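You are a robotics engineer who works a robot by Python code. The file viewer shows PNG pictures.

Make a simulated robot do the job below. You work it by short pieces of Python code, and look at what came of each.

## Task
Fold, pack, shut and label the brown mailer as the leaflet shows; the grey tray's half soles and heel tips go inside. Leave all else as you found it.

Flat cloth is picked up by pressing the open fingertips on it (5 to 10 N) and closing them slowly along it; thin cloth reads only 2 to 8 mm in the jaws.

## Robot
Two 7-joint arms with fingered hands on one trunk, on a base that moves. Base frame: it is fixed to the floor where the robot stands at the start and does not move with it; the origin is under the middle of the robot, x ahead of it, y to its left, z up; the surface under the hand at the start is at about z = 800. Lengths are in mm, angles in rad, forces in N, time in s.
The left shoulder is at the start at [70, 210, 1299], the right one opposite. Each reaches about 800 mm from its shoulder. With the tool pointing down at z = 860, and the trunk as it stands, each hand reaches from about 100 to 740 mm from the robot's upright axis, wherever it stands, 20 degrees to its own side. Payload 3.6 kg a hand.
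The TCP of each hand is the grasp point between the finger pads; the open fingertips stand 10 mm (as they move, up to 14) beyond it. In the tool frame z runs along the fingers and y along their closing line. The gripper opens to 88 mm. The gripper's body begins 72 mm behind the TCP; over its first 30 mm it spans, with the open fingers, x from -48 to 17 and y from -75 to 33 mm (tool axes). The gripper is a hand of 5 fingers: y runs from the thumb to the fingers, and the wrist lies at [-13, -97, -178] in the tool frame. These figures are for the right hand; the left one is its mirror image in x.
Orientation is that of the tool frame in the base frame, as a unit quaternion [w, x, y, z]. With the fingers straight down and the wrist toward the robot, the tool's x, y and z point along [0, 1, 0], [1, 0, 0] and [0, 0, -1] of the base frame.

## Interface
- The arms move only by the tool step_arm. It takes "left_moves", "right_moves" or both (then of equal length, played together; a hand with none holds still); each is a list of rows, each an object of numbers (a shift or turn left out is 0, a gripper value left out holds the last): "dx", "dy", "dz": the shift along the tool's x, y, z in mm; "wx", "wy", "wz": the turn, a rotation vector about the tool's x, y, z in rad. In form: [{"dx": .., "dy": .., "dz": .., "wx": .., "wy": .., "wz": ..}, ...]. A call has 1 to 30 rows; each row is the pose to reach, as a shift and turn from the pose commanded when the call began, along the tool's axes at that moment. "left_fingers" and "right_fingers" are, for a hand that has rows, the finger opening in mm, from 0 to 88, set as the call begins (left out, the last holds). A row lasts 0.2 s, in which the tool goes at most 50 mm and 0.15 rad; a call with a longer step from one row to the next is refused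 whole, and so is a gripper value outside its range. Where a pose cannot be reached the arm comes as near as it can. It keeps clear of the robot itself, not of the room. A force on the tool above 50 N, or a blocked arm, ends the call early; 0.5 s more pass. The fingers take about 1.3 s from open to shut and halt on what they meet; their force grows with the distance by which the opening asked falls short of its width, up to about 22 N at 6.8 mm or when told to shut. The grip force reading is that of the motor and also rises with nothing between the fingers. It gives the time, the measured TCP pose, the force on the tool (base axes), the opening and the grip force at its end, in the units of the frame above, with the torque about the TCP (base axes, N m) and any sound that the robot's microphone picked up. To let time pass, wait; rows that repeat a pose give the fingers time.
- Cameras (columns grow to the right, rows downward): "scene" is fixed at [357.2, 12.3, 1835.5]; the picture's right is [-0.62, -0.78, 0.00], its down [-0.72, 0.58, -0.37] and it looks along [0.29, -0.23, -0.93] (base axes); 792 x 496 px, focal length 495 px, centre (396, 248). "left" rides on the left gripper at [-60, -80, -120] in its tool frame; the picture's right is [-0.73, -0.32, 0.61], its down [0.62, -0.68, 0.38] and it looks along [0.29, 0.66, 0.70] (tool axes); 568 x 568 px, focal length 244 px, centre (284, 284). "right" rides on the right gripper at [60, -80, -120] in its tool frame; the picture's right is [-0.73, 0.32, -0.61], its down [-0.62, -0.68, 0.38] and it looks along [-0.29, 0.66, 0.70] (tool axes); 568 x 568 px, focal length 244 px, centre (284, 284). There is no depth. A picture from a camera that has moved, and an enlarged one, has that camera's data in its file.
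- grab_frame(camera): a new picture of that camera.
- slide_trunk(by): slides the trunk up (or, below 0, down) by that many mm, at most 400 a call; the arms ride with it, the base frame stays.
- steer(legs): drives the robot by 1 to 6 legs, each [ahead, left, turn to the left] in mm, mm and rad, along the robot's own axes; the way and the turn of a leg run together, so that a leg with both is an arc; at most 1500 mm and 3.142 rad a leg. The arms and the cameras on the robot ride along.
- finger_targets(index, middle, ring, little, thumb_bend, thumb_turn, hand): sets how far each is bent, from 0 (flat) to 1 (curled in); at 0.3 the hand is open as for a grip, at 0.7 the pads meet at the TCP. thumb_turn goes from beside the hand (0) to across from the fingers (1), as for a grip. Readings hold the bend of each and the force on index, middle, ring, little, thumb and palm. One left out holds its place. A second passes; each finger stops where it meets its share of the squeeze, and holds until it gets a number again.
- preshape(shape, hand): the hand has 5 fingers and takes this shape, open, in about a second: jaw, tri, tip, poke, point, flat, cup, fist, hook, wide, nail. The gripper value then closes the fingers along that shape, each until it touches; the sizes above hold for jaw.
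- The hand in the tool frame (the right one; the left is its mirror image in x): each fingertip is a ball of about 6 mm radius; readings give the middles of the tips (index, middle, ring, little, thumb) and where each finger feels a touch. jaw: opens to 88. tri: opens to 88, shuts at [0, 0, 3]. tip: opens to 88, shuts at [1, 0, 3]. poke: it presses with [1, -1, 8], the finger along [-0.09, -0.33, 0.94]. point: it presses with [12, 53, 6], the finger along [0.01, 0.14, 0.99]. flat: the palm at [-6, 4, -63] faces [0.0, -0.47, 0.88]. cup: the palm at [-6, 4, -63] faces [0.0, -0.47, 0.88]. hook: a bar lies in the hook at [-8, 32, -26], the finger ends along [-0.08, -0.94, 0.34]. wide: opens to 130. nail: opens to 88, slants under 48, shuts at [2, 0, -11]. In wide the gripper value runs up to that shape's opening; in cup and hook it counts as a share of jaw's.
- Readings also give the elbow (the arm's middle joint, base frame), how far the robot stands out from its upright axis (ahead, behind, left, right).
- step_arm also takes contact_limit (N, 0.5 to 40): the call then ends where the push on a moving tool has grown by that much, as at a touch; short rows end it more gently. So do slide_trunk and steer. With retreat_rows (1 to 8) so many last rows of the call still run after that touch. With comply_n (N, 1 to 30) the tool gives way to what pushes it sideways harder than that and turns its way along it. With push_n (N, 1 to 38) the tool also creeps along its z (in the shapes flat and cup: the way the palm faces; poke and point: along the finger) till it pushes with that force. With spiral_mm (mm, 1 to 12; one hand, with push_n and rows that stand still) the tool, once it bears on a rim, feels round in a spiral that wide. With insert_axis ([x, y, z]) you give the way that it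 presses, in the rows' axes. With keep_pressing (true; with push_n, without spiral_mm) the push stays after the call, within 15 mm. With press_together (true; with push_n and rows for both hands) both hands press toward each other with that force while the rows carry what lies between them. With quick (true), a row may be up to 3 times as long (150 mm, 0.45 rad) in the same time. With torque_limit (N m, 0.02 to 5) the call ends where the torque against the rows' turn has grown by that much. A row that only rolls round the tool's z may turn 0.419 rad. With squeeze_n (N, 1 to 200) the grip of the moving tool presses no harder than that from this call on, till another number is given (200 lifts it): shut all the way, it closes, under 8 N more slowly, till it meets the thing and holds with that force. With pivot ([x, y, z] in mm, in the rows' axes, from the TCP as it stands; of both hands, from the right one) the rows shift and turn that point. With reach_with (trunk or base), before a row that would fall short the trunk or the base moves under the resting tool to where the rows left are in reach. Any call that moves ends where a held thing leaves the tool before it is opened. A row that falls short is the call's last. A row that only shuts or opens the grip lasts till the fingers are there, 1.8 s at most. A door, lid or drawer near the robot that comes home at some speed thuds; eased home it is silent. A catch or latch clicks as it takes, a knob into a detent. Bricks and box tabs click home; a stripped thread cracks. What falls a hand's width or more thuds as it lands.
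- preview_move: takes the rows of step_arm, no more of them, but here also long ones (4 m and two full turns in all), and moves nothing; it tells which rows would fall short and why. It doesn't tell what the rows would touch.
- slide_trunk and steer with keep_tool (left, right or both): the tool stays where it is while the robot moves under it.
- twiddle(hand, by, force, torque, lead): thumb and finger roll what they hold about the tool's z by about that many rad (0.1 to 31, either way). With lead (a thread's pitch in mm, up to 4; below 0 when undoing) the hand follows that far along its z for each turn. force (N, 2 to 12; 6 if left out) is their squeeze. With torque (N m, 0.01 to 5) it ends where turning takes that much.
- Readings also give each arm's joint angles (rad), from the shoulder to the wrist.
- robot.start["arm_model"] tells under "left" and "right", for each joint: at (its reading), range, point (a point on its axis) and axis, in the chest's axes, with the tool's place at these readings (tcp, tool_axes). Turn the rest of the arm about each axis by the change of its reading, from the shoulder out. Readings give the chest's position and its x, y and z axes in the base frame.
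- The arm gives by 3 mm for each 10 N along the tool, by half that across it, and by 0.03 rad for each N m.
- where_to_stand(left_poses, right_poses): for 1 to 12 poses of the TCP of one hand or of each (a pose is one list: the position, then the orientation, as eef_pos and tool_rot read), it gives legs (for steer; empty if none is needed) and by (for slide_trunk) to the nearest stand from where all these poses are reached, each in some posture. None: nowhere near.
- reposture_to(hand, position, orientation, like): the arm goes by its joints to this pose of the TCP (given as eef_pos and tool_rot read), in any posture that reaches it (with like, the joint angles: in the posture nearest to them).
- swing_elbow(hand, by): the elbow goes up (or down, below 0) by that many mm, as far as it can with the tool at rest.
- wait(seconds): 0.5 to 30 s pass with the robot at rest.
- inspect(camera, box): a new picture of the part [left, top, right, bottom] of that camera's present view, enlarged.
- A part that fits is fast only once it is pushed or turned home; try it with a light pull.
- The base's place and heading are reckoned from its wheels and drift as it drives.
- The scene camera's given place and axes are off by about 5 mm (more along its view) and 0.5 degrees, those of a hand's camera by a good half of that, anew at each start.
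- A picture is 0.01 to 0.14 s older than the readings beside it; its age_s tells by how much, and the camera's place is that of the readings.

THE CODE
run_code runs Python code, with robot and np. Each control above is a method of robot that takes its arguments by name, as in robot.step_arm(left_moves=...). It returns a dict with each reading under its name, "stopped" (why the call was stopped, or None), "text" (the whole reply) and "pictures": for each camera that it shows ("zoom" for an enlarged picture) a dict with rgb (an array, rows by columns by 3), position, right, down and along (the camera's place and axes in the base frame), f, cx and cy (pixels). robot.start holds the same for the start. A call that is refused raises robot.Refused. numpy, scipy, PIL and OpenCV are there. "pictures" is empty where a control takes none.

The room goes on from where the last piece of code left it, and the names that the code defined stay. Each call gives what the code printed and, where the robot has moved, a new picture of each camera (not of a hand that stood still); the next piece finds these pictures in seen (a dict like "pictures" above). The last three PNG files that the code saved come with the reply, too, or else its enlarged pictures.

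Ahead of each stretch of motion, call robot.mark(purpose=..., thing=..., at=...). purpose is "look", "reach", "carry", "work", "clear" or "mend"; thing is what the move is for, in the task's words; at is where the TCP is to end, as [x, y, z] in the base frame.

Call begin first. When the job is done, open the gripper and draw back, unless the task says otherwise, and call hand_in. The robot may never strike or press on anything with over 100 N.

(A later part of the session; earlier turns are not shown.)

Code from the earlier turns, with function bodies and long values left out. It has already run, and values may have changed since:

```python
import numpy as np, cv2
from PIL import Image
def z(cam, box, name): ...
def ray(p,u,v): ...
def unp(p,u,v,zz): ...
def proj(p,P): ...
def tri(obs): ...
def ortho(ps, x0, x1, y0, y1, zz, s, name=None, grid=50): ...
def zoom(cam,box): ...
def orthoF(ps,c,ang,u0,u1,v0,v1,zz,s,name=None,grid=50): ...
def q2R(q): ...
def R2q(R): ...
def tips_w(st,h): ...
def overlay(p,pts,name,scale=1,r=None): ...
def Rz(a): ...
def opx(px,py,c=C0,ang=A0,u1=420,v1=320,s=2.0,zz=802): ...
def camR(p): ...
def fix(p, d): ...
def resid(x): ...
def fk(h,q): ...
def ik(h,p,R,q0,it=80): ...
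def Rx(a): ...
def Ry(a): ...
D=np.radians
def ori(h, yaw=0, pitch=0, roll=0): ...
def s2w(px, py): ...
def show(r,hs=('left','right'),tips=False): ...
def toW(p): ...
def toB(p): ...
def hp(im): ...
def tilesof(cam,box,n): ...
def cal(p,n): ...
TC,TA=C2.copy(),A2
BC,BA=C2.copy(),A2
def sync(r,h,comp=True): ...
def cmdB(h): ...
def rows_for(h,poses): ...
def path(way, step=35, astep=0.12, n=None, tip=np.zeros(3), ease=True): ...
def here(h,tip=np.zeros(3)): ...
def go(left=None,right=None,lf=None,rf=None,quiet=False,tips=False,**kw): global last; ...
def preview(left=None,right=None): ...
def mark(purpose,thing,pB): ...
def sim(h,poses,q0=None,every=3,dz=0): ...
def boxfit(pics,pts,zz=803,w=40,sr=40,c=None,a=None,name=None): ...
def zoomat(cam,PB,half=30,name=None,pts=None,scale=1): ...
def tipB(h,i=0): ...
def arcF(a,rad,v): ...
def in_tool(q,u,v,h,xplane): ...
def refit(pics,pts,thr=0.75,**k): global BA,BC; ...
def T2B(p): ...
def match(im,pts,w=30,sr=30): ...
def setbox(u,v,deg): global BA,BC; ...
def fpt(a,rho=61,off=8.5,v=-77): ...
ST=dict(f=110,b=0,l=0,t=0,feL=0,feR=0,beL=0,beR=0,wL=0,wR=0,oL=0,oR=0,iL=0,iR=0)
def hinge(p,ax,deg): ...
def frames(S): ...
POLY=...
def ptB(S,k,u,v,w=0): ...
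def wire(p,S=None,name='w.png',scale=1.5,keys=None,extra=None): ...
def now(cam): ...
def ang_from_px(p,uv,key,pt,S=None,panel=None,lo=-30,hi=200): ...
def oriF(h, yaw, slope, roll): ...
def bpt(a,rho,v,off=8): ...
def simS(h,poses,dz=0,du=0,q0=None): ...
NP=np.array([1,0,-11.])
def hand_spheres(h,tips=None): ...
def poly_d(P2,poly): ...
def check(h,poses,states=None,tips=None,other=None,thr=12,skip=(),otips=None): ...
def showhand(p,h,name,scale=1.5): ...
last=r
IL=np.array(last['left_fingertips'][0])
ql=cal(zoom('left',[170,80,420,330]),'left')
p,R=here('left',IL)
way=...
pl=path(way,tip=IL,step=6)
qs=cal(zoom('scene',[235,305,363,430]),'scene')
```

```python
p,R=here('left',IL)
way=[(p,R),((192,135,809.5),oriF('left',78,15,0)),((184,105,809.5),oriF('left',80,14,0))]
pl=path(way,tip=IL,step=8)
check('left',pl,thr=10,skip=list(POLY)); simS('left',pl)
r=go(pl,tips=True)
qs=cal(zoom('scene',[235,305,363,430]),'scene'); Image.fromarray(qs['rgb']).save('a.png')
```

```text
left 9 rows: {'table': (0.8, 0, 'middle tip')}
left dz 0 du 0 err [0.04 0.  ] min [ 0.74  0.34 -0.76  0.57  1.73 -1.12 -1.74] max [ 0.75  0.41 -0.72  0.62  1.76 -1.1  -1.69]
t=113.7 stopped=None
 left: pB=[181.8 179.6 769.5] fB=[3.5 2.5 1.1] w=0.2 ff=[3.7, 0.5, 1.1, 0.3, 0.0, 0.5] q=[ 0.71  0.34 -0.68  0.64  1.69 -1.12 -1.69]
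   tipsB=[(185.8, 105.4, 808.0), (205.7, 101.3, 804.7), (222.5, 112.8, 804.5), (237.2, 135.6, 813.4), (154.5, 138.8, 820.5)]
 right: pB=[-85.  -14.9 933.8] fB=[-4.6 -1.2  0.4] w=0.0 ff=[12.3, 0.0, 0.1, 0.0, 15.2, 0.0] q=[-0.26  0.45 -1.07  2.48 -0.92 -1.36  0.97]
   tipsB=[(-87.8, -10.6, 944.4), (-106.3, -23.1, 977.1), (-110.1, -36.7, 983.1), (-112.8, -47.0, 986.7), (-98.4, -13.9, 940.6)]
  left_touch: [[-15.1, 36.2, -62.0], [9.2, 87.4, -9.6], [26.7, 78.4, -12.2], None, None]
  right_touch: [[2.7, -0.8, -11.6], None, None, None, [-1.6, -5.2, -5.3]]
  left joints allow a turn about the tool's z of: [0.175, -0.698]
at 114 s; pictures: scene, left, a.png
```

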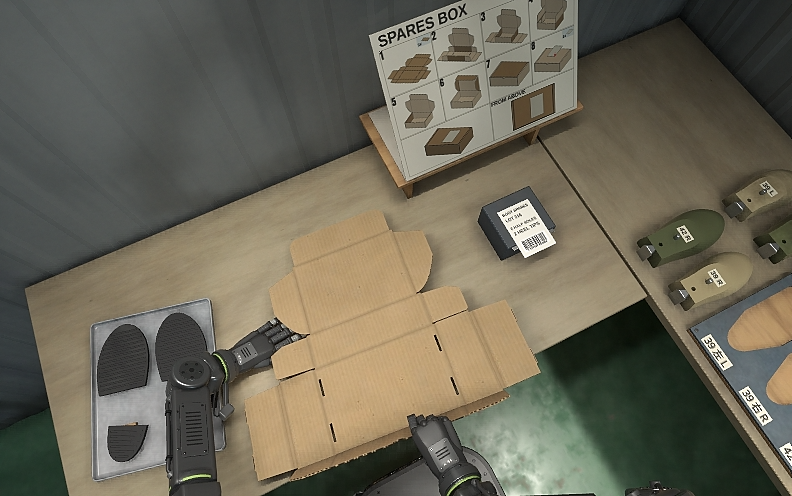

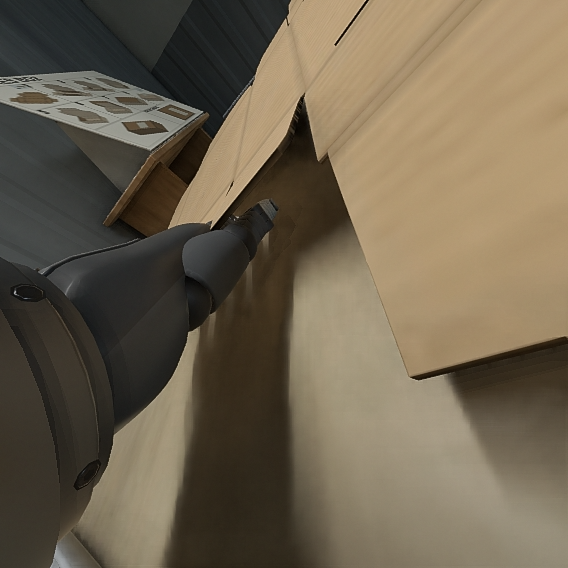

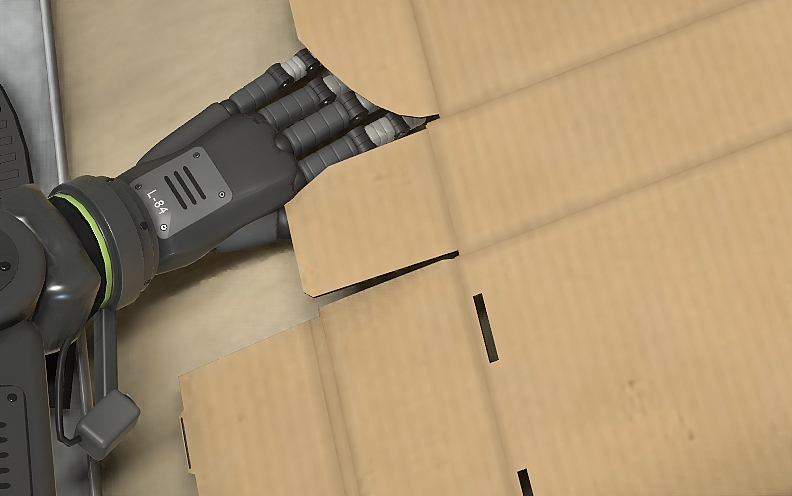

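```python
p,R=here('right',NP); print(p)
pr=path([(p,R),(p+[-14,0,-45],ori('right',0,22)),(p+[-22,0,-90],ori('right',0,20))],tip=NP,step=12)
p,R=here('left',IL)
pl=path([(p,R),(p+[0,0,3],R)],tip=IL,n=len(pr))
simS('right',pr); preview(right=pr)
mark('carry','brown mailer',pr[-1][0])
r=go(pl,pr,tips=True)
```

```text
[-88.601 -12.721 944.352]
right dz 0 du 0 err [0.04 0.  ] min [-0.58  0.24 -0.84  2.22 -1.03 -1.08  0.79] max [-0.54  0.31 -0.81  2.45 -0.96 -1.    1.06]
every row is in reach
right fingertips at the last pose, as now bent (base frame): [[342.0, -15.0, 853.0], [323.0, -22.0, 888.0], [317.0, -35.0, 893.0], [312.0, -44.0, 897.0], [330.0, -14.0, 849.0]]
t=116.3 stopped=None
 left: pB=[181.7 178.9 771.6] fB=[-0.  -1.  -0.1] w=0.2 ff=[0.0, 0.1, 0.0, 0.1, 0.5, 0.1] q=[ 0.7   0.35 -0.69  0.68  1.68 -1.12 -1.67]
   tipsB=[(185.1, 102.9, 811.7), (204.7, 99.5, 808.1), (221.1, 110.4, 808.1), (236.6, 134.5, 815.7), (155.7, 137.2, 821.2)]
 right: pB=[-106.3  -13.   841.9] fB=[0.3 0.4 0.3] w=0.0 ff=[13.3, 0.1, 0.0, 0.0, 12.4, 0.0] q=[-0.48  0.37 -0.91  2.22 -1.02 -1.08  1.12]
   tipsB=[(-108.3, -8.6, 852.7), (-124.9, -20.5, 886.6), (-128.7, -34.0, 892.9), (-131.4, -44.3, 896.7), (-120.2, -10.9, 848.6)]
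  left_touch: [None, None, None, None, [-24.1, 10.8, -69.9]]
  right_touch: [[7.3, -2.4, -5.3], None, None, None, [2.1, -6.1, -11.2]]
  left joints allow a turn about the tool's z of: [0.175, -0.698]
  right joints allow a turn about the tool's z of: [0.698, -4.712]
at 116 s; pictures: scene, right, left
```

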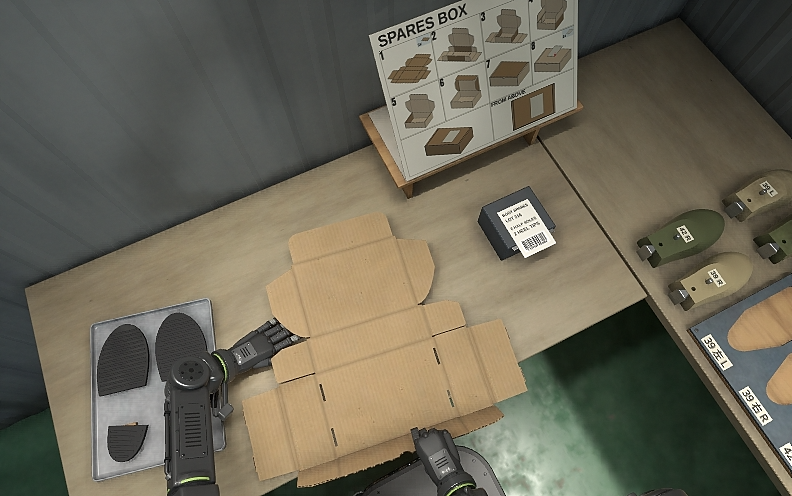

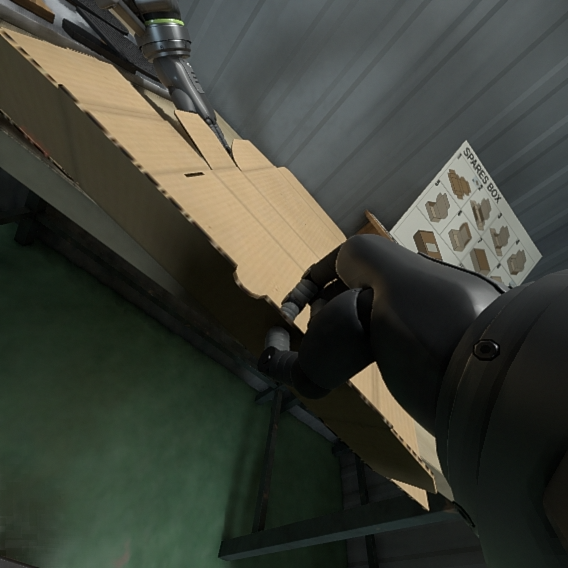

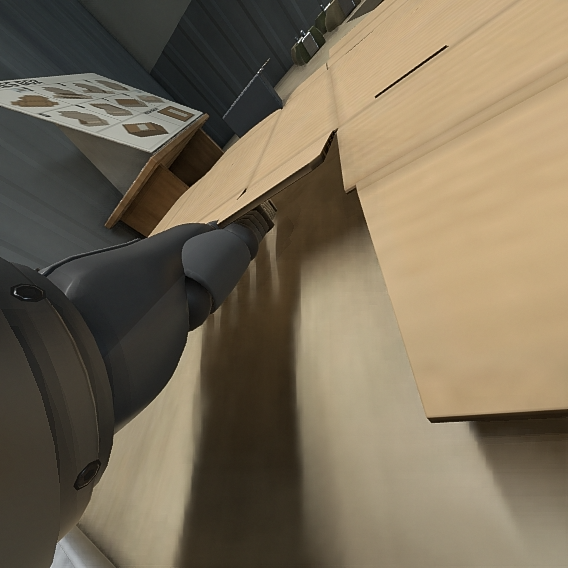

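```python
setbox(-160,-25,-8)
sc=[now('scene')]+tilesof('scene',[235,200,545,496],(2,3))
P4=[(43,-119),(-43,-119),(43,119),(-43,119),(83,-197),(76,-272),(-76,-272),(83,197)]
refit(sc,P4,sr=60,zz=808,thr=0.6); refit(sc,P4,name='f_scene.png',zz=808,thr=0.6)
wire(now('right'),name='w2.png',keys=['base','f','feL','feR','oL','iL','oR','iR'])
```

```text
[[  43.   -119.      3.     13.      0.93]
 [ -43.   -119.      2.5    14.5     0.91]
 [  43.    119.      5.     14.5     0.85]
 [ -43.    119.      4.     14.      0.9 ]
 [  83.   -197.      3.     11.      0.95]
 [  76.   -272.      2.5    11.5     0.82]
 [ -76.   -272.      1.     16.      0.79]
 [  83.    197.      7.     17.      0.87]]
shift [ 4.13 14.13] deg -0.53 rms 1.37
box in table frame [-153.9  -11.6] -8.53
[[  43.   -119.      0.     -1.      0.93]
 [ -43.   -119.     -0.5     0.      0.92]
 [  43.    119.     -0.5     0.5     0.85]
 [ -43.    119.     -1.5    -0.5     0.9 ]
 [  83.   -197.      0.5    -2.      0.96]
 [  76.   -272.      0.5    -2.      0.82]
 [ -76.   -272.     -0.5     1.      0.79]
 [  83.    197.      1.      3.5     0.89]]
shift [-0.14 -0.07] deg 0.01 rms 1.3
box in table frame [-154.1  -11.6] -8.52
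at 116 s; pictures: f_scene.png, w2.png
```

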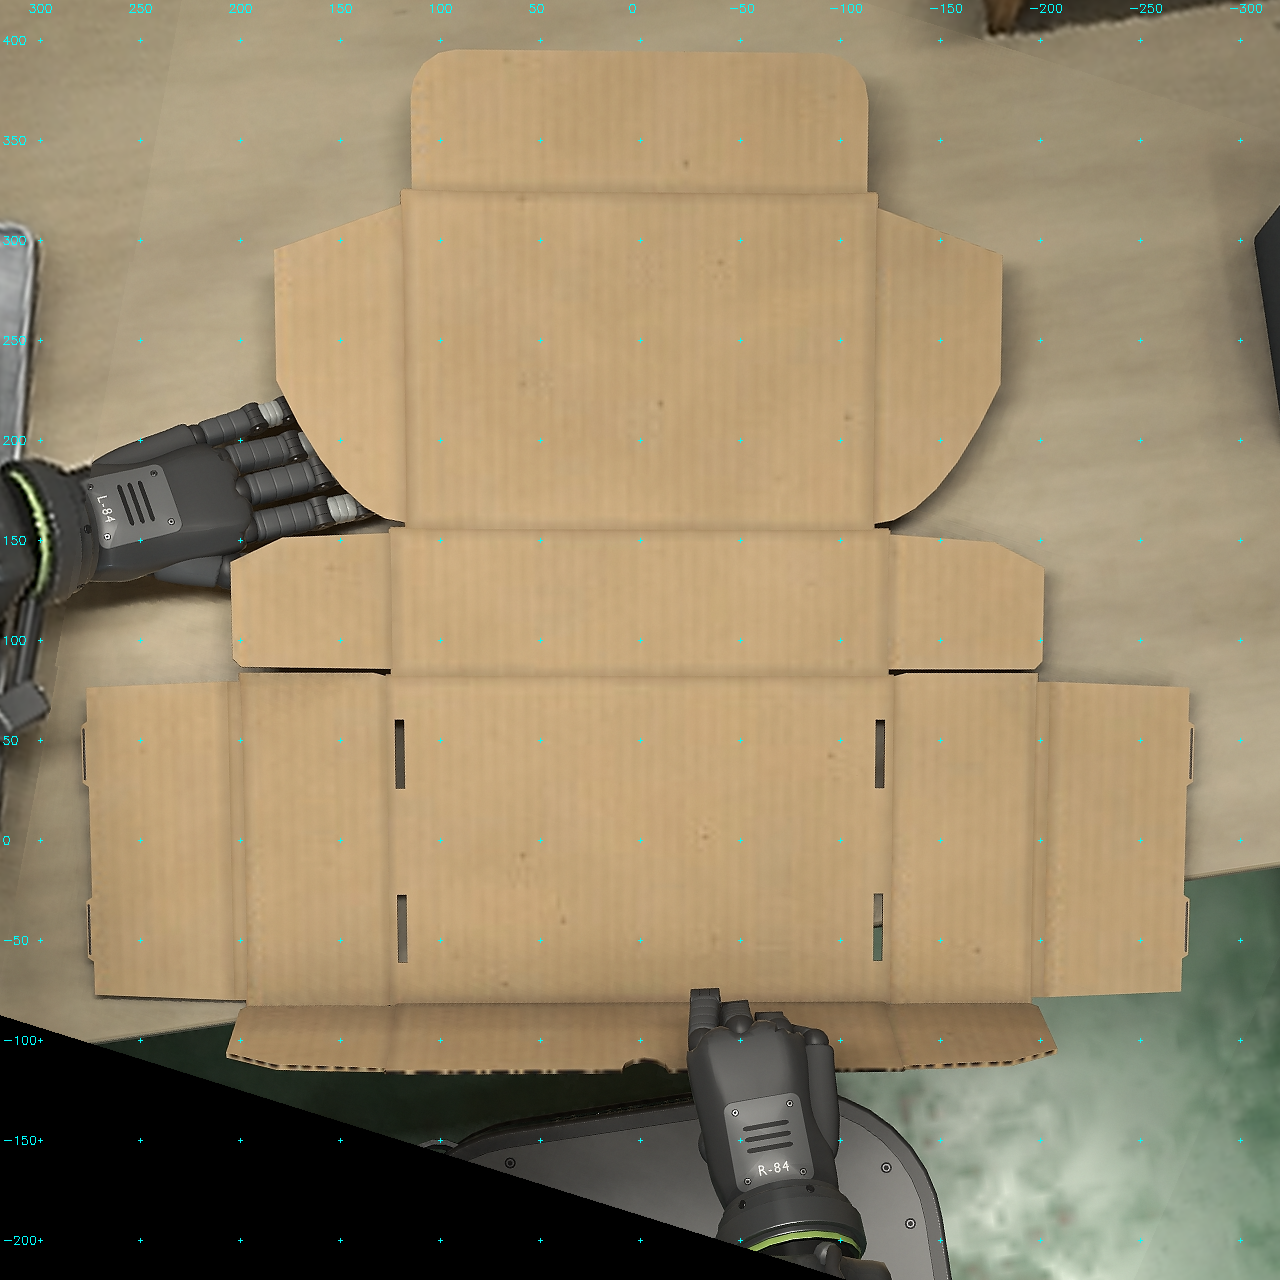

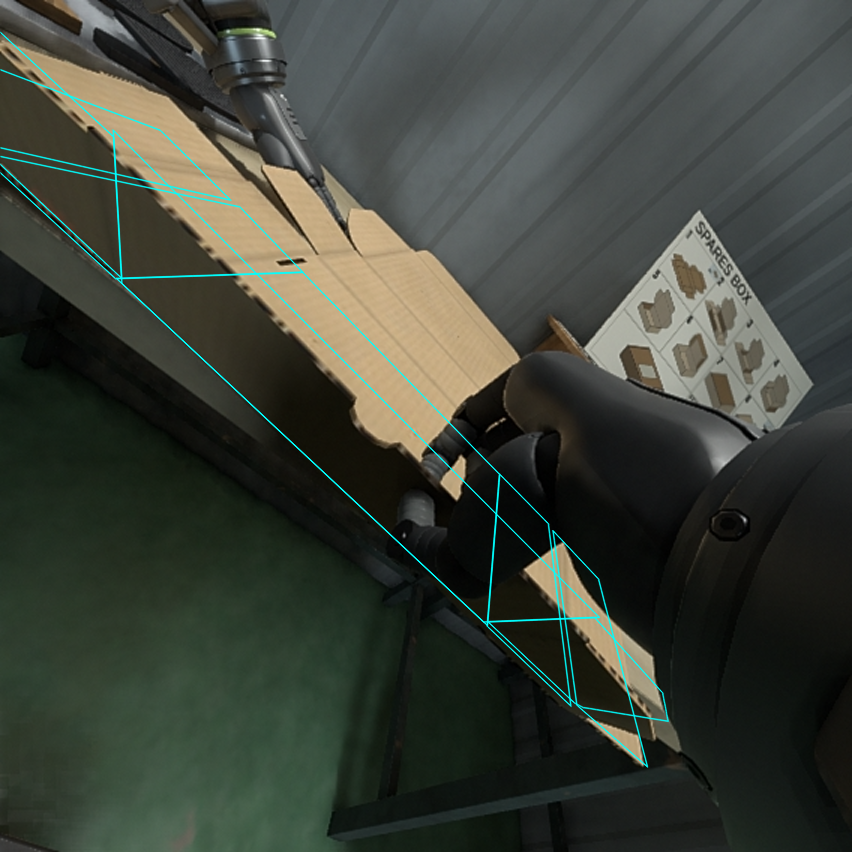

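```python
ST.update(f=68,b=10)
FLAT_L=np.array([[-10.9,80.6,-20.6],[10.1,89.2,-16.1],[26.2,81.7,-19.6],[46.1,62.5,-30.0],[-34.7,46.5,-40.5]]); FLAT_R=FLAT_L*[-1,1,1]
MR=FLAT_R[1]
RH=oriF('right',80,17,0)
hold=(np.array([12,-50,809])-RH@MR,RH)
for a in(100,115,130):
    S=dict(ST,b=a,l=3); check('right',[hold],S,tips=FLAT_R,thr=15)
print([ (hold[0]+RH@t).round() for t in FLAT_R])
p,R=here('right'); print(p)
pr1=path([(p,R),(p+[2,-3,35],R),((-60,-90,885),ori('right',40,14))])
OPEN=np.array(last['right_fingertips']); OPEN[0]=[0.5,28,-10.5];OPEN[4]=[0,-28.5,-10.5]
check('right',pr1,tips=OPEN); q=simS('right',pr1)
pr2=path([pr1[-1],(hold[0]+[-8,0,55],oriF('right',72,18,0)),(hold[0]+[0,0,14],RH)])
check('right',pr2,tips=FLAT_R); simS('right',pr2,q0=q); simS('right',pr2,q0=q,dz=-40)
IL=FLAT_L[0]
print(here('left',IL)[0], here('left',IL)[1]@[0,.88,.47])
```

```text
right 1 rows: {'table': (2.7, 0, 'middle tip'), 'base': (-0.3, 0, 'middle tip')}
right 1 rows: {'table': (2.7, 0, 'middle tip'), 'base': (-0.3, 0, 'middle tip')}
right 1 rows: {'table': (2.7, 0, 'middle tip'), 'base': (-0.3, 0, 'middle tip'), 'b': (7.6, 0, 'little'), 'beR': (6.4, 0, 'palm'), 'wR': (2.3, 0, 'flange')}
[array([-10., -56., 812.]), array([ 12., -50., 809.]), array([ 26., -61., 811.]), array([ 42., -85., 817.]), array([-40., -88., 825.])]
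[-101.075  -37.336  844.015]
right 8 rows: {'f': (10.6, 4, 'thumb tip')}
right dz 0 du 0 err [0.04 0.  ] min [-0.58  0.31 -0.83  2.31 -1.   -1.05  0.72] max [-0.21  0.92 -0.74  2.47 -0.13 -0.87  0.98]
right 8 rows: {}
right dz 0 du 0 err [0. 0.] min [-0.13  1.01 -1.41  1.88 -0.05 -0.79 -0.94] max [ 0.56  1.2  -0.81  2.45  1.59 -0.28  0.75]
right dz -40 du 0 err [14.09  0.01] min [-0.1   1.03 -1.2   2.01  0.07 -0.84 -0.77] max [ 0.43  1.25 -0.76  2.51  1.45 -0.4   0.7 ]
[166.133 127.838 812.5  ] [ 0.323 -0.912 -0.241]
at 116 s; pictures: none, as the robot has not moved
```

```python
mark('clear','brown mailer, front wall',pr1[-1][0])
go(right=[here('right')]*2+pr1,rf=45,squeeze_n=200,quiet=True)
r=robot.preshape(shape='flat',hand='right'); last=r
mark('reach','brown mailer, floor held',hold[0])
go(right=pr2,tips=True)
```

```text
t=123.9 stopped=None
 left: pB=[151.9 200.2 771.6] fB=[-0.8  0.   0.3] w=0.2 ff=[0.1, 0.2, 0.0, 0.1, 0.1, 0.0] q=[ 0.71  0.36 -0.74  0.69  1.72 -1.1  -1.67]
   tipsB=[(167.9, 125.8, 811.5), (187.8, 125.6, 807.9), (203.7, 139.5, 808.0), (213.5, 165.4, 815.5), (132.0, 153.6, 822.5)]
 right: pB=[ -12.2 -131.7  787.8] fB=[-0.3 -0.  -0.2] w=80.7 ff=[0.0, 0.0, 0.0, 0.0, 0.0, 0.0] q=[ 0.76  1.08 -1.68  1.87  1.7  -0.18 -0.97]
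   tipsB=[(-9.4, -55.5, 824.1), (11.1, -50.4, 821.8), (28.8, -59.5, 825.0), (42.4, -84.0, 830.0), (-38.7, -86.9, 835.9)]
  right joints allow a turn about the tool's z of: [0.0, -4.014]
at 124 s; pictures: scene, right
```

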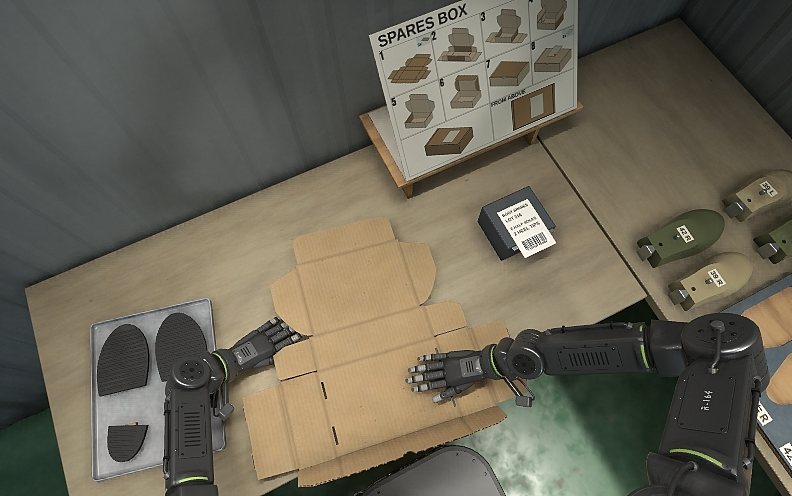

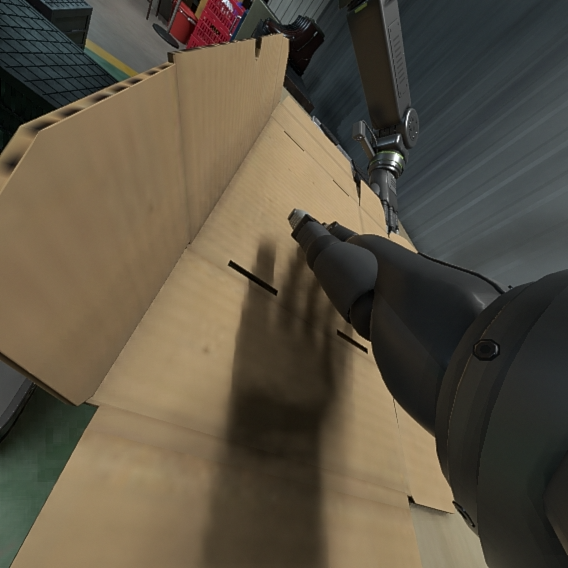

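```python
mark('work','brown mailer, floor held',hold[0])
r=robot.slide_trunk(by=-40,keep_tool='both'); last=r
p,R=here('right')
go(right=path([(p,R),(p+[0,0,-12],R)],n=3),quiet=True)
r=go(right=[here('right')]*8,push_n=25,keep_pressing=True,tips=True)
print(r['right_fingertips'])
sc=[now('scene')]+tilesof('scene',[235,200,545,496],(2,3))
P4=[(43,119),(-43,119),(83,197),(76,272),(-76,272),(-76,-272),(83,-197)]
refit(sc,P4,thr=0.7,name='f_scene.png')
```

```text
t=128.3 stopped=None
 left: pB=[151.1 201.5 771.2] fB=[-0.7  0.2 -4. ] w=0.2 ff=[0.1, 2.8, 0.0, 0.0, 1.3, 0.1] q=[ 0.7   0.46 -0.76  0.92  1.7  -1.1  -1.49]
   tipsB=[(167.1, 126.9, 810.8), (186.6, 127.1, 807.2), (203.2, 139.2, 809.8), (212.7, 166.5, 814.9), (132.0, 155.0, 820.6)]
 right: pB=[ -11.9 -133.   765.1] fB=[ 4.4  0.1 18.3] w=80.7 ff=[3.0, 9.0, 6.1, 0.0, 0.0, 0.0] q=[ 0.74  1.12 -1.65  1.92  1.82 -0.16 -1.09]
   tipsB=[(-8.7, -56.9, 807.9), (12.2, -50.8, 805.8), (29.0, -63.1, 806.8), (42.6, -87.7, 810.0), (-38.6, -89.8, 814.5)]
  left_mean force: [0.03, 0.42, -3.24]
  left_touch: [None, [8.1, 75.8, -39.6], None, None, [-36.1, 50.0, -44.2]]
  right_mean force: [1.73, -0.78, 11.85]
  right_still pressing with: 25
  right_touch: [[10.4, 82.6, -19.8], [-8.8, 92.7, -17.5], [-27.6, 83.0, -19.2], None, None]
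  right joints allow a turn about the tool's z of: [0.0, -4.014]
[[10.3, 83.4, -23.9], [-9.1, 92.4, -19.3], [-27.9, 83.8, -22.3], [-45.8, 63.4, -30.3], [33.6, 48.3, -39.5]]
[[  43.    119.      4.     -6.      0.9 ]
 [ -43.    119.      4.     -4.      0.92]
 [  83.    197.      3.    -16.5     0.67]
 [  76.    272.      7.     -6.5     0.56]
 [ -76.    272.      6.5    -3.5     0.89]
 [ -76.   -272.    -20.    -13.5     0.18]
 [  83.   -197.     -2.     -7.5     0.92]]
shift [ 1.63 -5.22] deg -1.1 rms 0.33
box in table frame [-153.3  -17. ] -9.61
at 128 s; pictures: scene, right, f_scene.png
```

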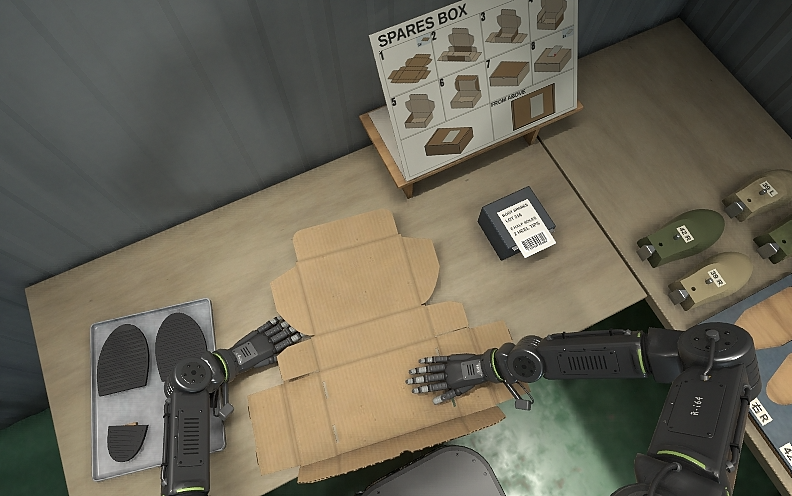

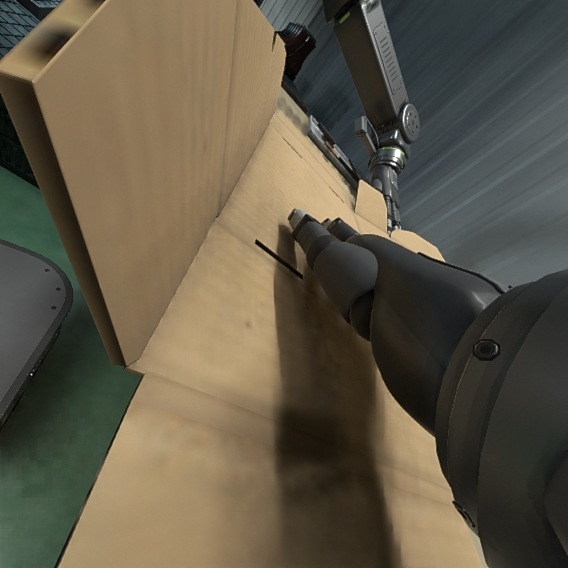

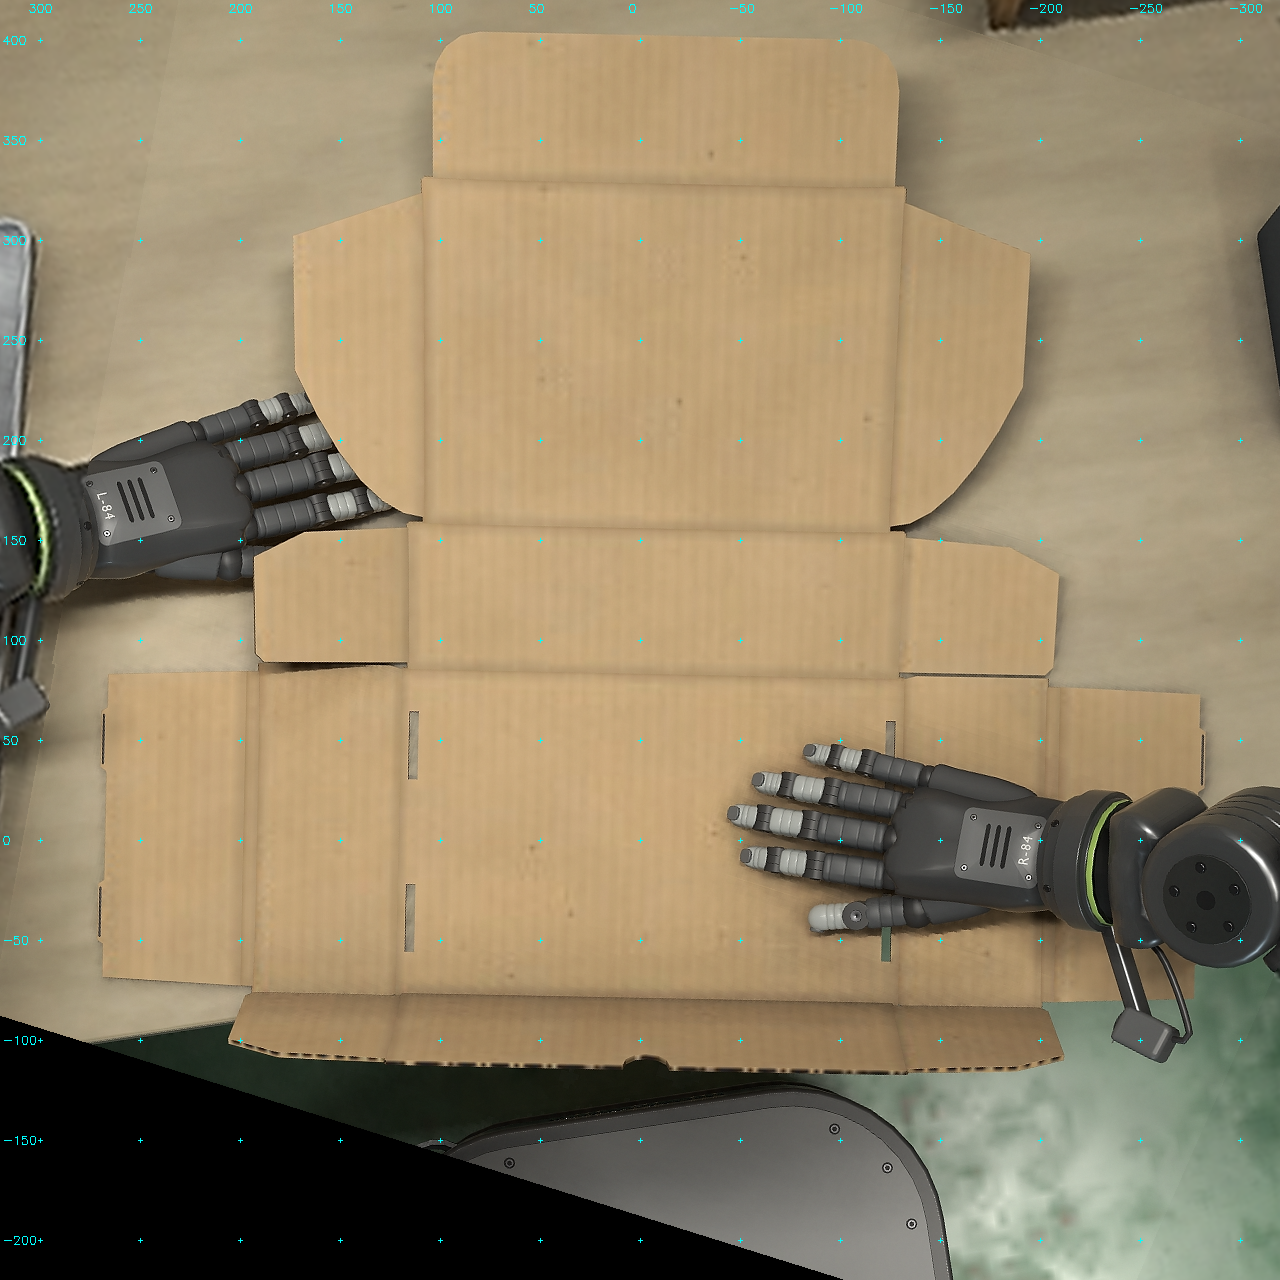

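```python
sync(last,'right')
p,R=here('left',IL); print(p,(R@[0,.88,.47]).round(2))
keys=[(14,None),(30,(85,128,74,14,-8)),(48,(80,105,82,14,-25)),(70,(68,92,90,14,-42)),(95,(58,88,94,15,-55)),(115,(55,88,95,17,-60)),(130,(55,88,95,19,-60))]
def bway(keys,start):
    return [start]+[(bpt(a,k[0],k[1],9),oriF('left',*k[2:])) for a,k in keys if k]
way=bway(keys,(p,R))
for (a,_),w in zip(keys,way):
    print(a,end=' '); check('left',[(w[0]-w[1]@IL,w[1])],dict(ST,b=a,l=0),thr=6)
pl=path(way,tip=IL,step=14); print(len(pl)); sim('left',pl); preview(pl)
```

```text
[161.93  136.174 812.5  ] [ 0.34 -0.91 -0.24]
14 left 1 rows: {'table': (3.4, 0, 'middle tip'), 'beL': (-1.1, 0, 'index'), 'wL': (-0.4, 0, 'middle')}
30 left 1 rows: {'beL': (4.6, 0, 'thumb tip'), 'wL': (-4.9, 0, 'index')}
48 left 1 rows: {'b': (4.0, 0, 'index'), 'l': (-3.1, 0, 'index'), 'beL': (2.5, 0, 'thumb tip'), 'wL': (-8.7, 0, 'index')}
70 left 1 rows: {'b': (-1.2, 0, 'index'), 'l': (-1.4, 0, 'index'), 'beL': (-5.0, 0, 'thumb'), 'wL': (-2.5, 0, 'index')}
95 left 1 rows: {'b': (-0.7, 0, 'thumb tip'), 'l': (3.8, 0, 'index'), 'beL': (-6.9, 0, 'thumb'), 'wL': (5.2, 0, 'index')}
115 left 1 rows: {'b': (-0.3, 0, 'thumb tip'), 'beL': (-6.5, 0, 'thumb tip')}
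130 left 1 rows: {'b': (-0.2, 0, 'thumb tip'), 'beL': (-7.1, 0, 'thumb tip')}
16
0 [ 0.73  0.48 -0.83  0.93  1.77 -1.08 -1.54] 0.0 0.0 elb [-167.  341. 1019.] wr [112. 340. 930.]
3 [ 0.77  0.52 -0.89  1.02  1.81 -1.05 -1.67] 0.0 0.0 elb [-165.  351. 1029.] wr [117. 329. 954.]
6 [ 0.74  0.54 -0.88  1.16  1.79 -1.01 -1.88] 0.0 0.0 elb [-174.  357. 1026.] wr [109. 310. 970.]
9 [ 0.66  0.56 -0.81  1.28  1.79 -1.01 -2.16] 0.0 0.0 elb [-191.  361. 1015.] wr [ 93. 302. 973.]
12 [ 0.53  0.59 -0.7   1.43  1.77 -1.01 -2.41] 0.0 0.0 elb [-221.  365.  998.] wr [ 62. 299. 969.]
15 [ 0.45  0.65 -0.7   1.56  1.71 -0.96 -2.42] 0.0 0.0 elb [-244.  377.  996.] wr [ 35. 293. 970.]
every row is in reach
left fingertips at the last pose, as now bent (base frame): [[531.0, 35.0, 850.0], [535.0, 20.0, 861.0], [543.0, 16.0, 880.0], [559.0, 26.0, 902.0], [540.0, 79.0, 843.0]]
at 128 s; pictures: scene
```

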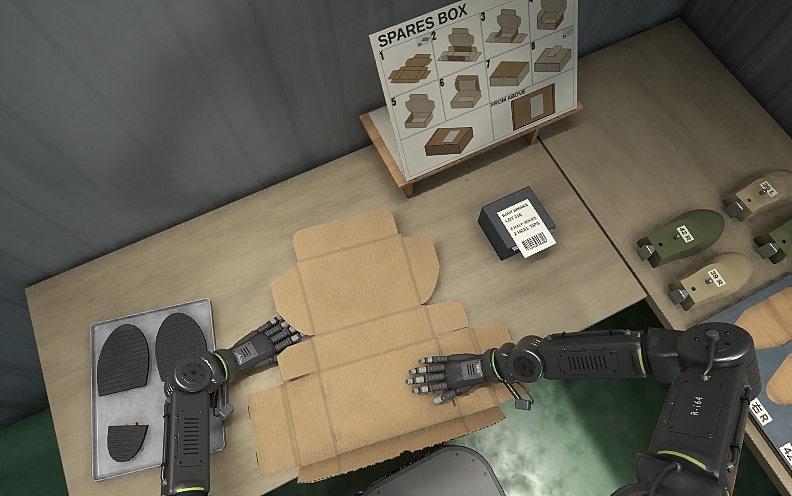

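```python
pl=path(way[:4],tip=IL,step=10)
mark('work','brown mailer, back wall',pl[-1][0])
r=go(pl+[pl[-1]]*2,tips=True); print(r['left_fingertips'])
ST.update(b=62,l=0)
wire(now('right'),name='w2.png',keys=['base','b','l','t','beL','beR','wL','wR'])
```

```text
t=132.2 stopped=None
 left: pB=[158.4 158.5 845.1] fB=[ 3.5  1.4 -0.5] w=0.2 ff=[3.8, 0.1, 0.0, 0.1, 1.3, 0.0] q=[ 0.61  0.51 -0.68  1.28  1.69 -1.08 -2.14]
   tipsB=[(111.5, 89.3, 865.4), (127.8, 78.4, 874.6), (141.1, 81.6, 889.0), (155.6, 100.9, 905.2), (95.4, 129.9, 859.6)]
 right: pB=[ -16.  -129.9  765. ] fB=[ -5.1 -10.1  26.5] w=0.0 ff=[3.8, 17.2, 5.5, 0.1, 0.0, 0.0] q=[ 0.64  1.12 -1.54  1.91  1.96 -0.19 -1.25]
   tipsB=[(-13.0, -55.5, 806.6), (5.8, -50.4, 805.7), (23.9, -62.6, 806.2), (38.5, -85.4, 810.7), (-42.6, -88.5, 816.0)]
  left_mean force: [4.25, 0.26, 0.69]
  left_touch: [[-12.9, 59.4, -50.7], None, None, None, [-40.4, 53.7, -40.1]]
  right_mean force: [-6.43, -7.74, 26.01]
  right_still pressing with: 25
  right_touch: [[10.1, 80.8, -17.8], [-8.5, 88.8, -14.4], [-27.4, 80.3, -16.7], None, None]
  left joints allow a turn about the tool's z of: [3.665, -1.222]
[[-10.7, 82.2, -22.8], [9.2, 88.6, -16.9], [27.9, 83.2, -20.8], [46.1, 62.5, -30.0], [-32.9, 48.2, -39.8]]
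at 132 s; pictures: scene, right, left, w2.png
```

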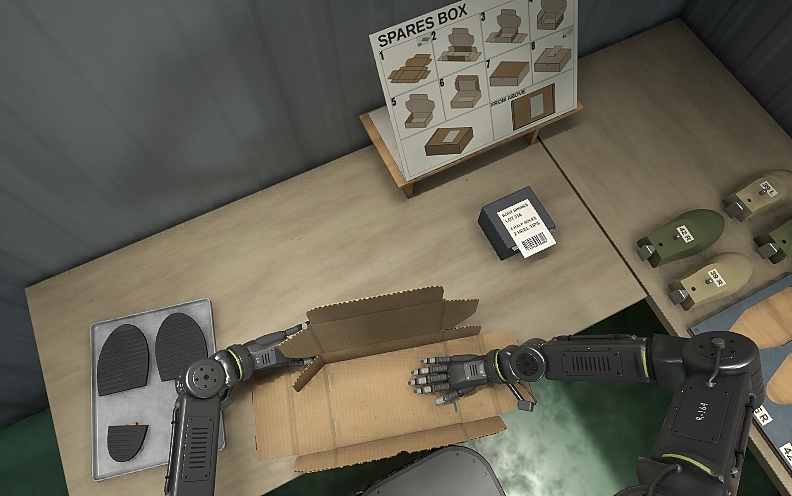

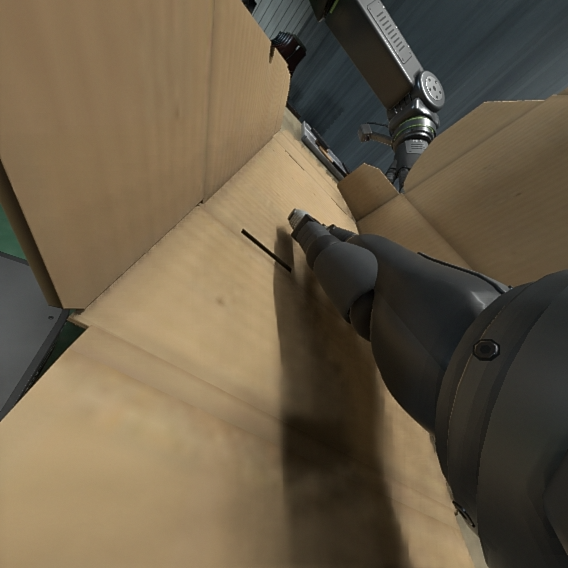

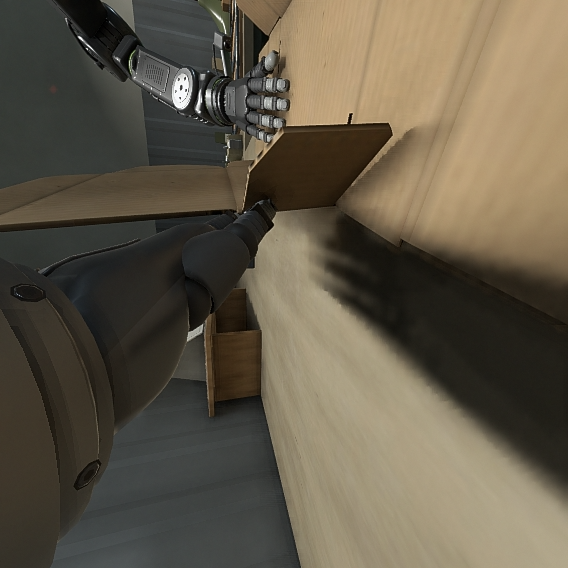

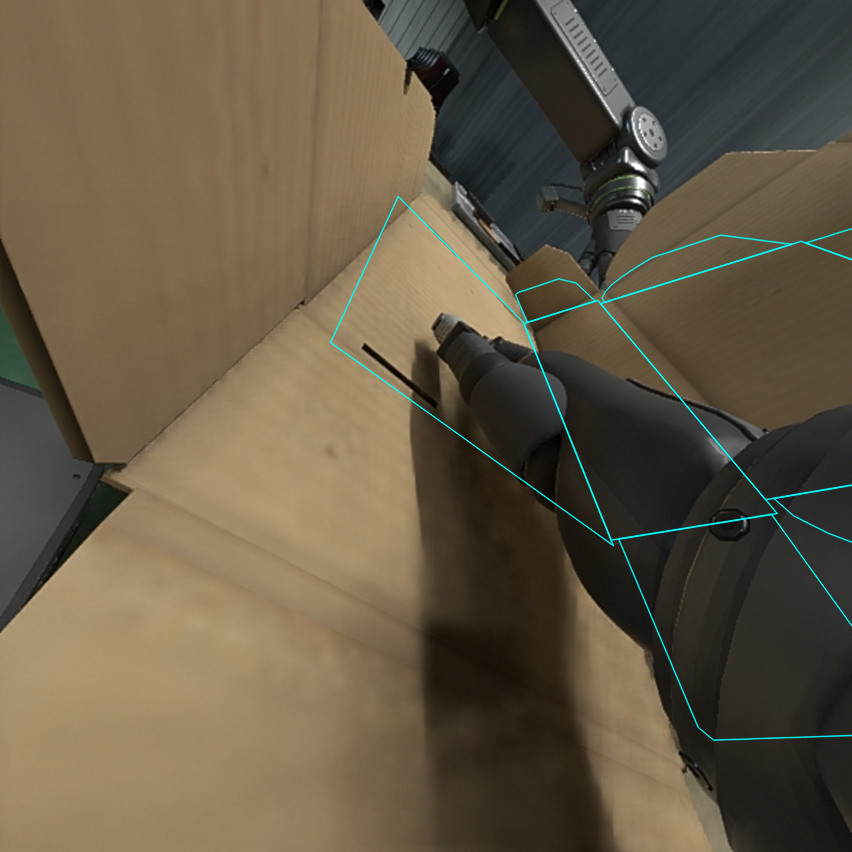

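```python
sc=[now('scene')]+tilesof('scene',[235,260,545,496],(2,2))
P4=[(43,119),(-43,119),(76,272),(-76,272),(-83,197),(-43,-119)]
refit(sc,P4,thr=0.6,sr=50); orthoF(sc,BC,BA,-150,260,-320,320,803,2.0,'f_scene.png')
wire(now('left'),name='w1.png',keys=['base','b','l','t','beL','wL','oL'])
```

```text
[[  43.    119.     12.    -10.5     0.61]
 [ -43.    119.     12.     -2.5     0.59]
 [  76.    272.      4.5   -10.5     0.37]
 [ -76.    272.     25.     -1.      0.57]
 [ -83.    197.     20.      0.5     0.51]
 [ -43.   -119.    -25.     -0.5     0.41]]
shift [-1.97 -5.45] deg -6.73 rms 0.0
box in table frame [-156.1  -22.1] -16.34
at 132 s; pictures: f_scene.png, w1.png
```

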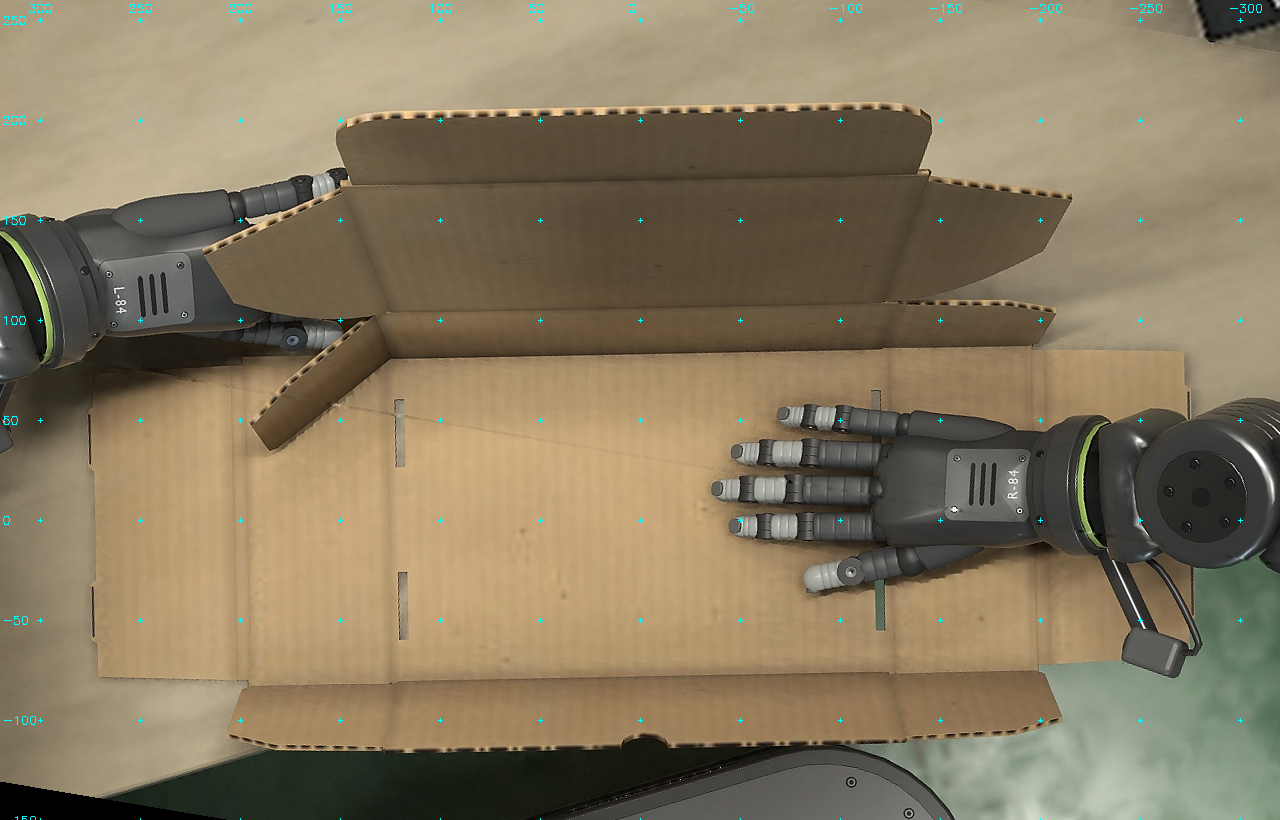

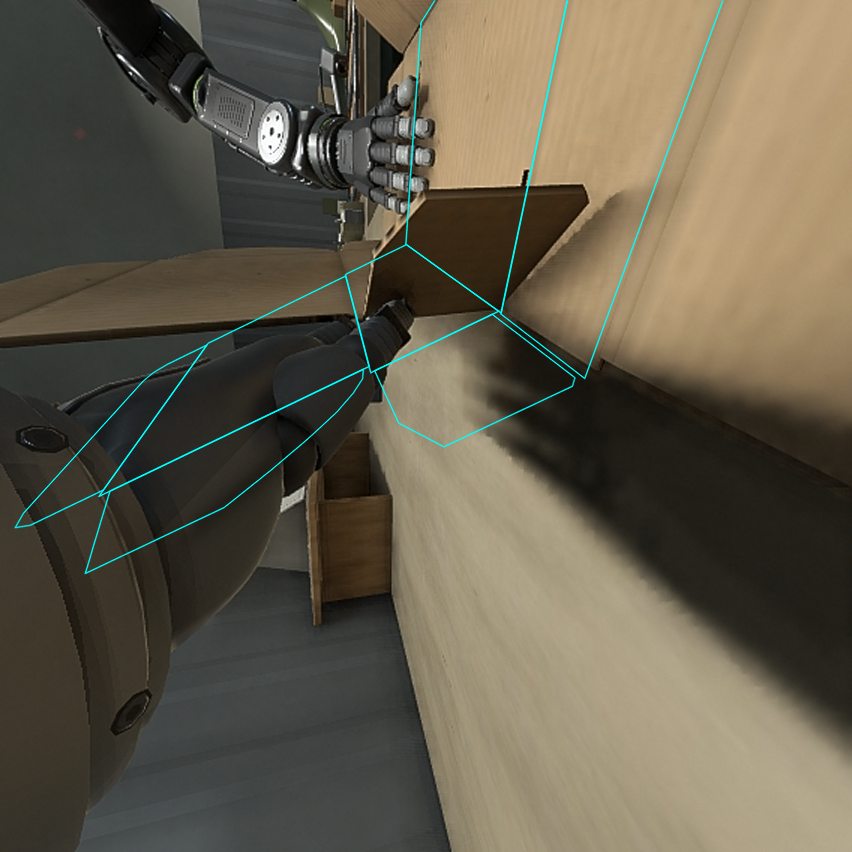

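```python
def nudge(du,dv,deg):
    global BC,BA
    BC=BC+(Rz(BA)@[du,dv,0])[:2]; BA=BA+D(deg)
    print('box in table frame',(Rz(-TA)@np.r_[BC-TC,0])[:2].round(1),np.degrees(BA-TA).round(2))
nudge(2.6,-0.2,1.05)
p,R=here('left',IL); print(p,(R@[0,.88,.47]).round(2),[toB(t).round() for t in tips_w(last,'left')])
keys=[(80,None),(98,(58,95,88,15,-52)),(115,(55,92,90,17,-58))]
way=bway(keys,(p,R))
pl=path(way,tip=IL,step=10); simS('left',pl); check('left',pl[-1:],dict(ST,b=115,beL=30),thr=8); check('right',[here('right')],dict(ST,b=130),thr=15)
r=go(pl+[pl[-1]]*2,tips=True)
sc=[now('scene')]+tilesof('scene',[235,260,545,496],(2,2)); orthoF(sc,BC,BA,-150,200,-320,320,803,2.0,'f_scene.png');
```

```text
box in table frame [-153.7  -23. ] -15.29
[102.385 108.614 862.321] [ 0.1  -0.96 -0.24] [array([101., 106., 865.]), array([118.,  96., 875.]), array([131., 101., 889.]), array([144., 122., 905.]), array([ 81., 145., 860.])]
left dz 0 du 0 err [0.02 0.  ] min [ 0.54  0.54 -0.77  1.29  1.75 -1.04 -2.43] max [ 0.63  0.58 -0.73  1.43  1.78 -1.   -2.2 ]
left 1 rows: {'b': (-0.2, 0, 'index tip'), 'l': (5.1, 0, 'index'), 'beL': (-7.9, 0, 'thumb tip'), 'wL': (7.5, 0, 'index')}
right 1 rows: {'table': (-2.6, 0, 'middle tip'), 'base': (-5.6, 0, 'middle tip'), 'b': (7.2, 0, 'little'), 'beR': (-5.1, 0, 'palm'), 'wR': (8.3, 0, 'flange'), 'oR': (10.1, 0, 'middle')}
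t=134.5 stopped=None
 left: pB=[122.5 158.2 859.2] fB=[11.9 11.1  8.5] w=0.2 ff=[7.4, 0.0, 0.1, 0.1, 11.7, 0.1] q=[ 0.52  0.55 -0.65  1.44  1.7  -1.07 -2.41]
   tipsB=[(68.5, 93.3, 861.9), (78.7, 80.4, 875.0), (88.0, 81.8, 892.5), (99.3, 99.0, 913.0), (55.2, 138.9, 851.5)]
 right: pB=[  -7.6 -122.   765.8] fB=[ -8.2 -10.6  31.1] w=0.0 ff=[6.3, 20.1, 3.9, 0.0, 0.0, 0.0] q=[ 0.61  1.13 -1.51  1.91  1.97 -0.21 -1.26]
   tipsB=[(-12.2, -49.9, 805.4), (3.8, -41.8, 805.1), (26.5, -50.3, 806.7), (42.7, -72.8, 811.4), (-37.6, -83.8, 817.4)]
  left_mean force: [15.79, 5.78, 7.93]
  left_touch: [[-14.0, 55.8, -45.3], None, None, None, [-42.7, 49.4, -39.2]]
  right_mean force: [-12.0, -6.43, 29.74]
  right_still pressing with: 25
  right_touch: [[9.4, 79.3, -15.6], [-4.6, 88.4, -14.0], [-28.1, 81.6, -15.8], None, None]
  left joints allow a turn about the tool's z of: [3.316, -3.491]
at 134 s; pictures: scene, left, f_scene.png
```

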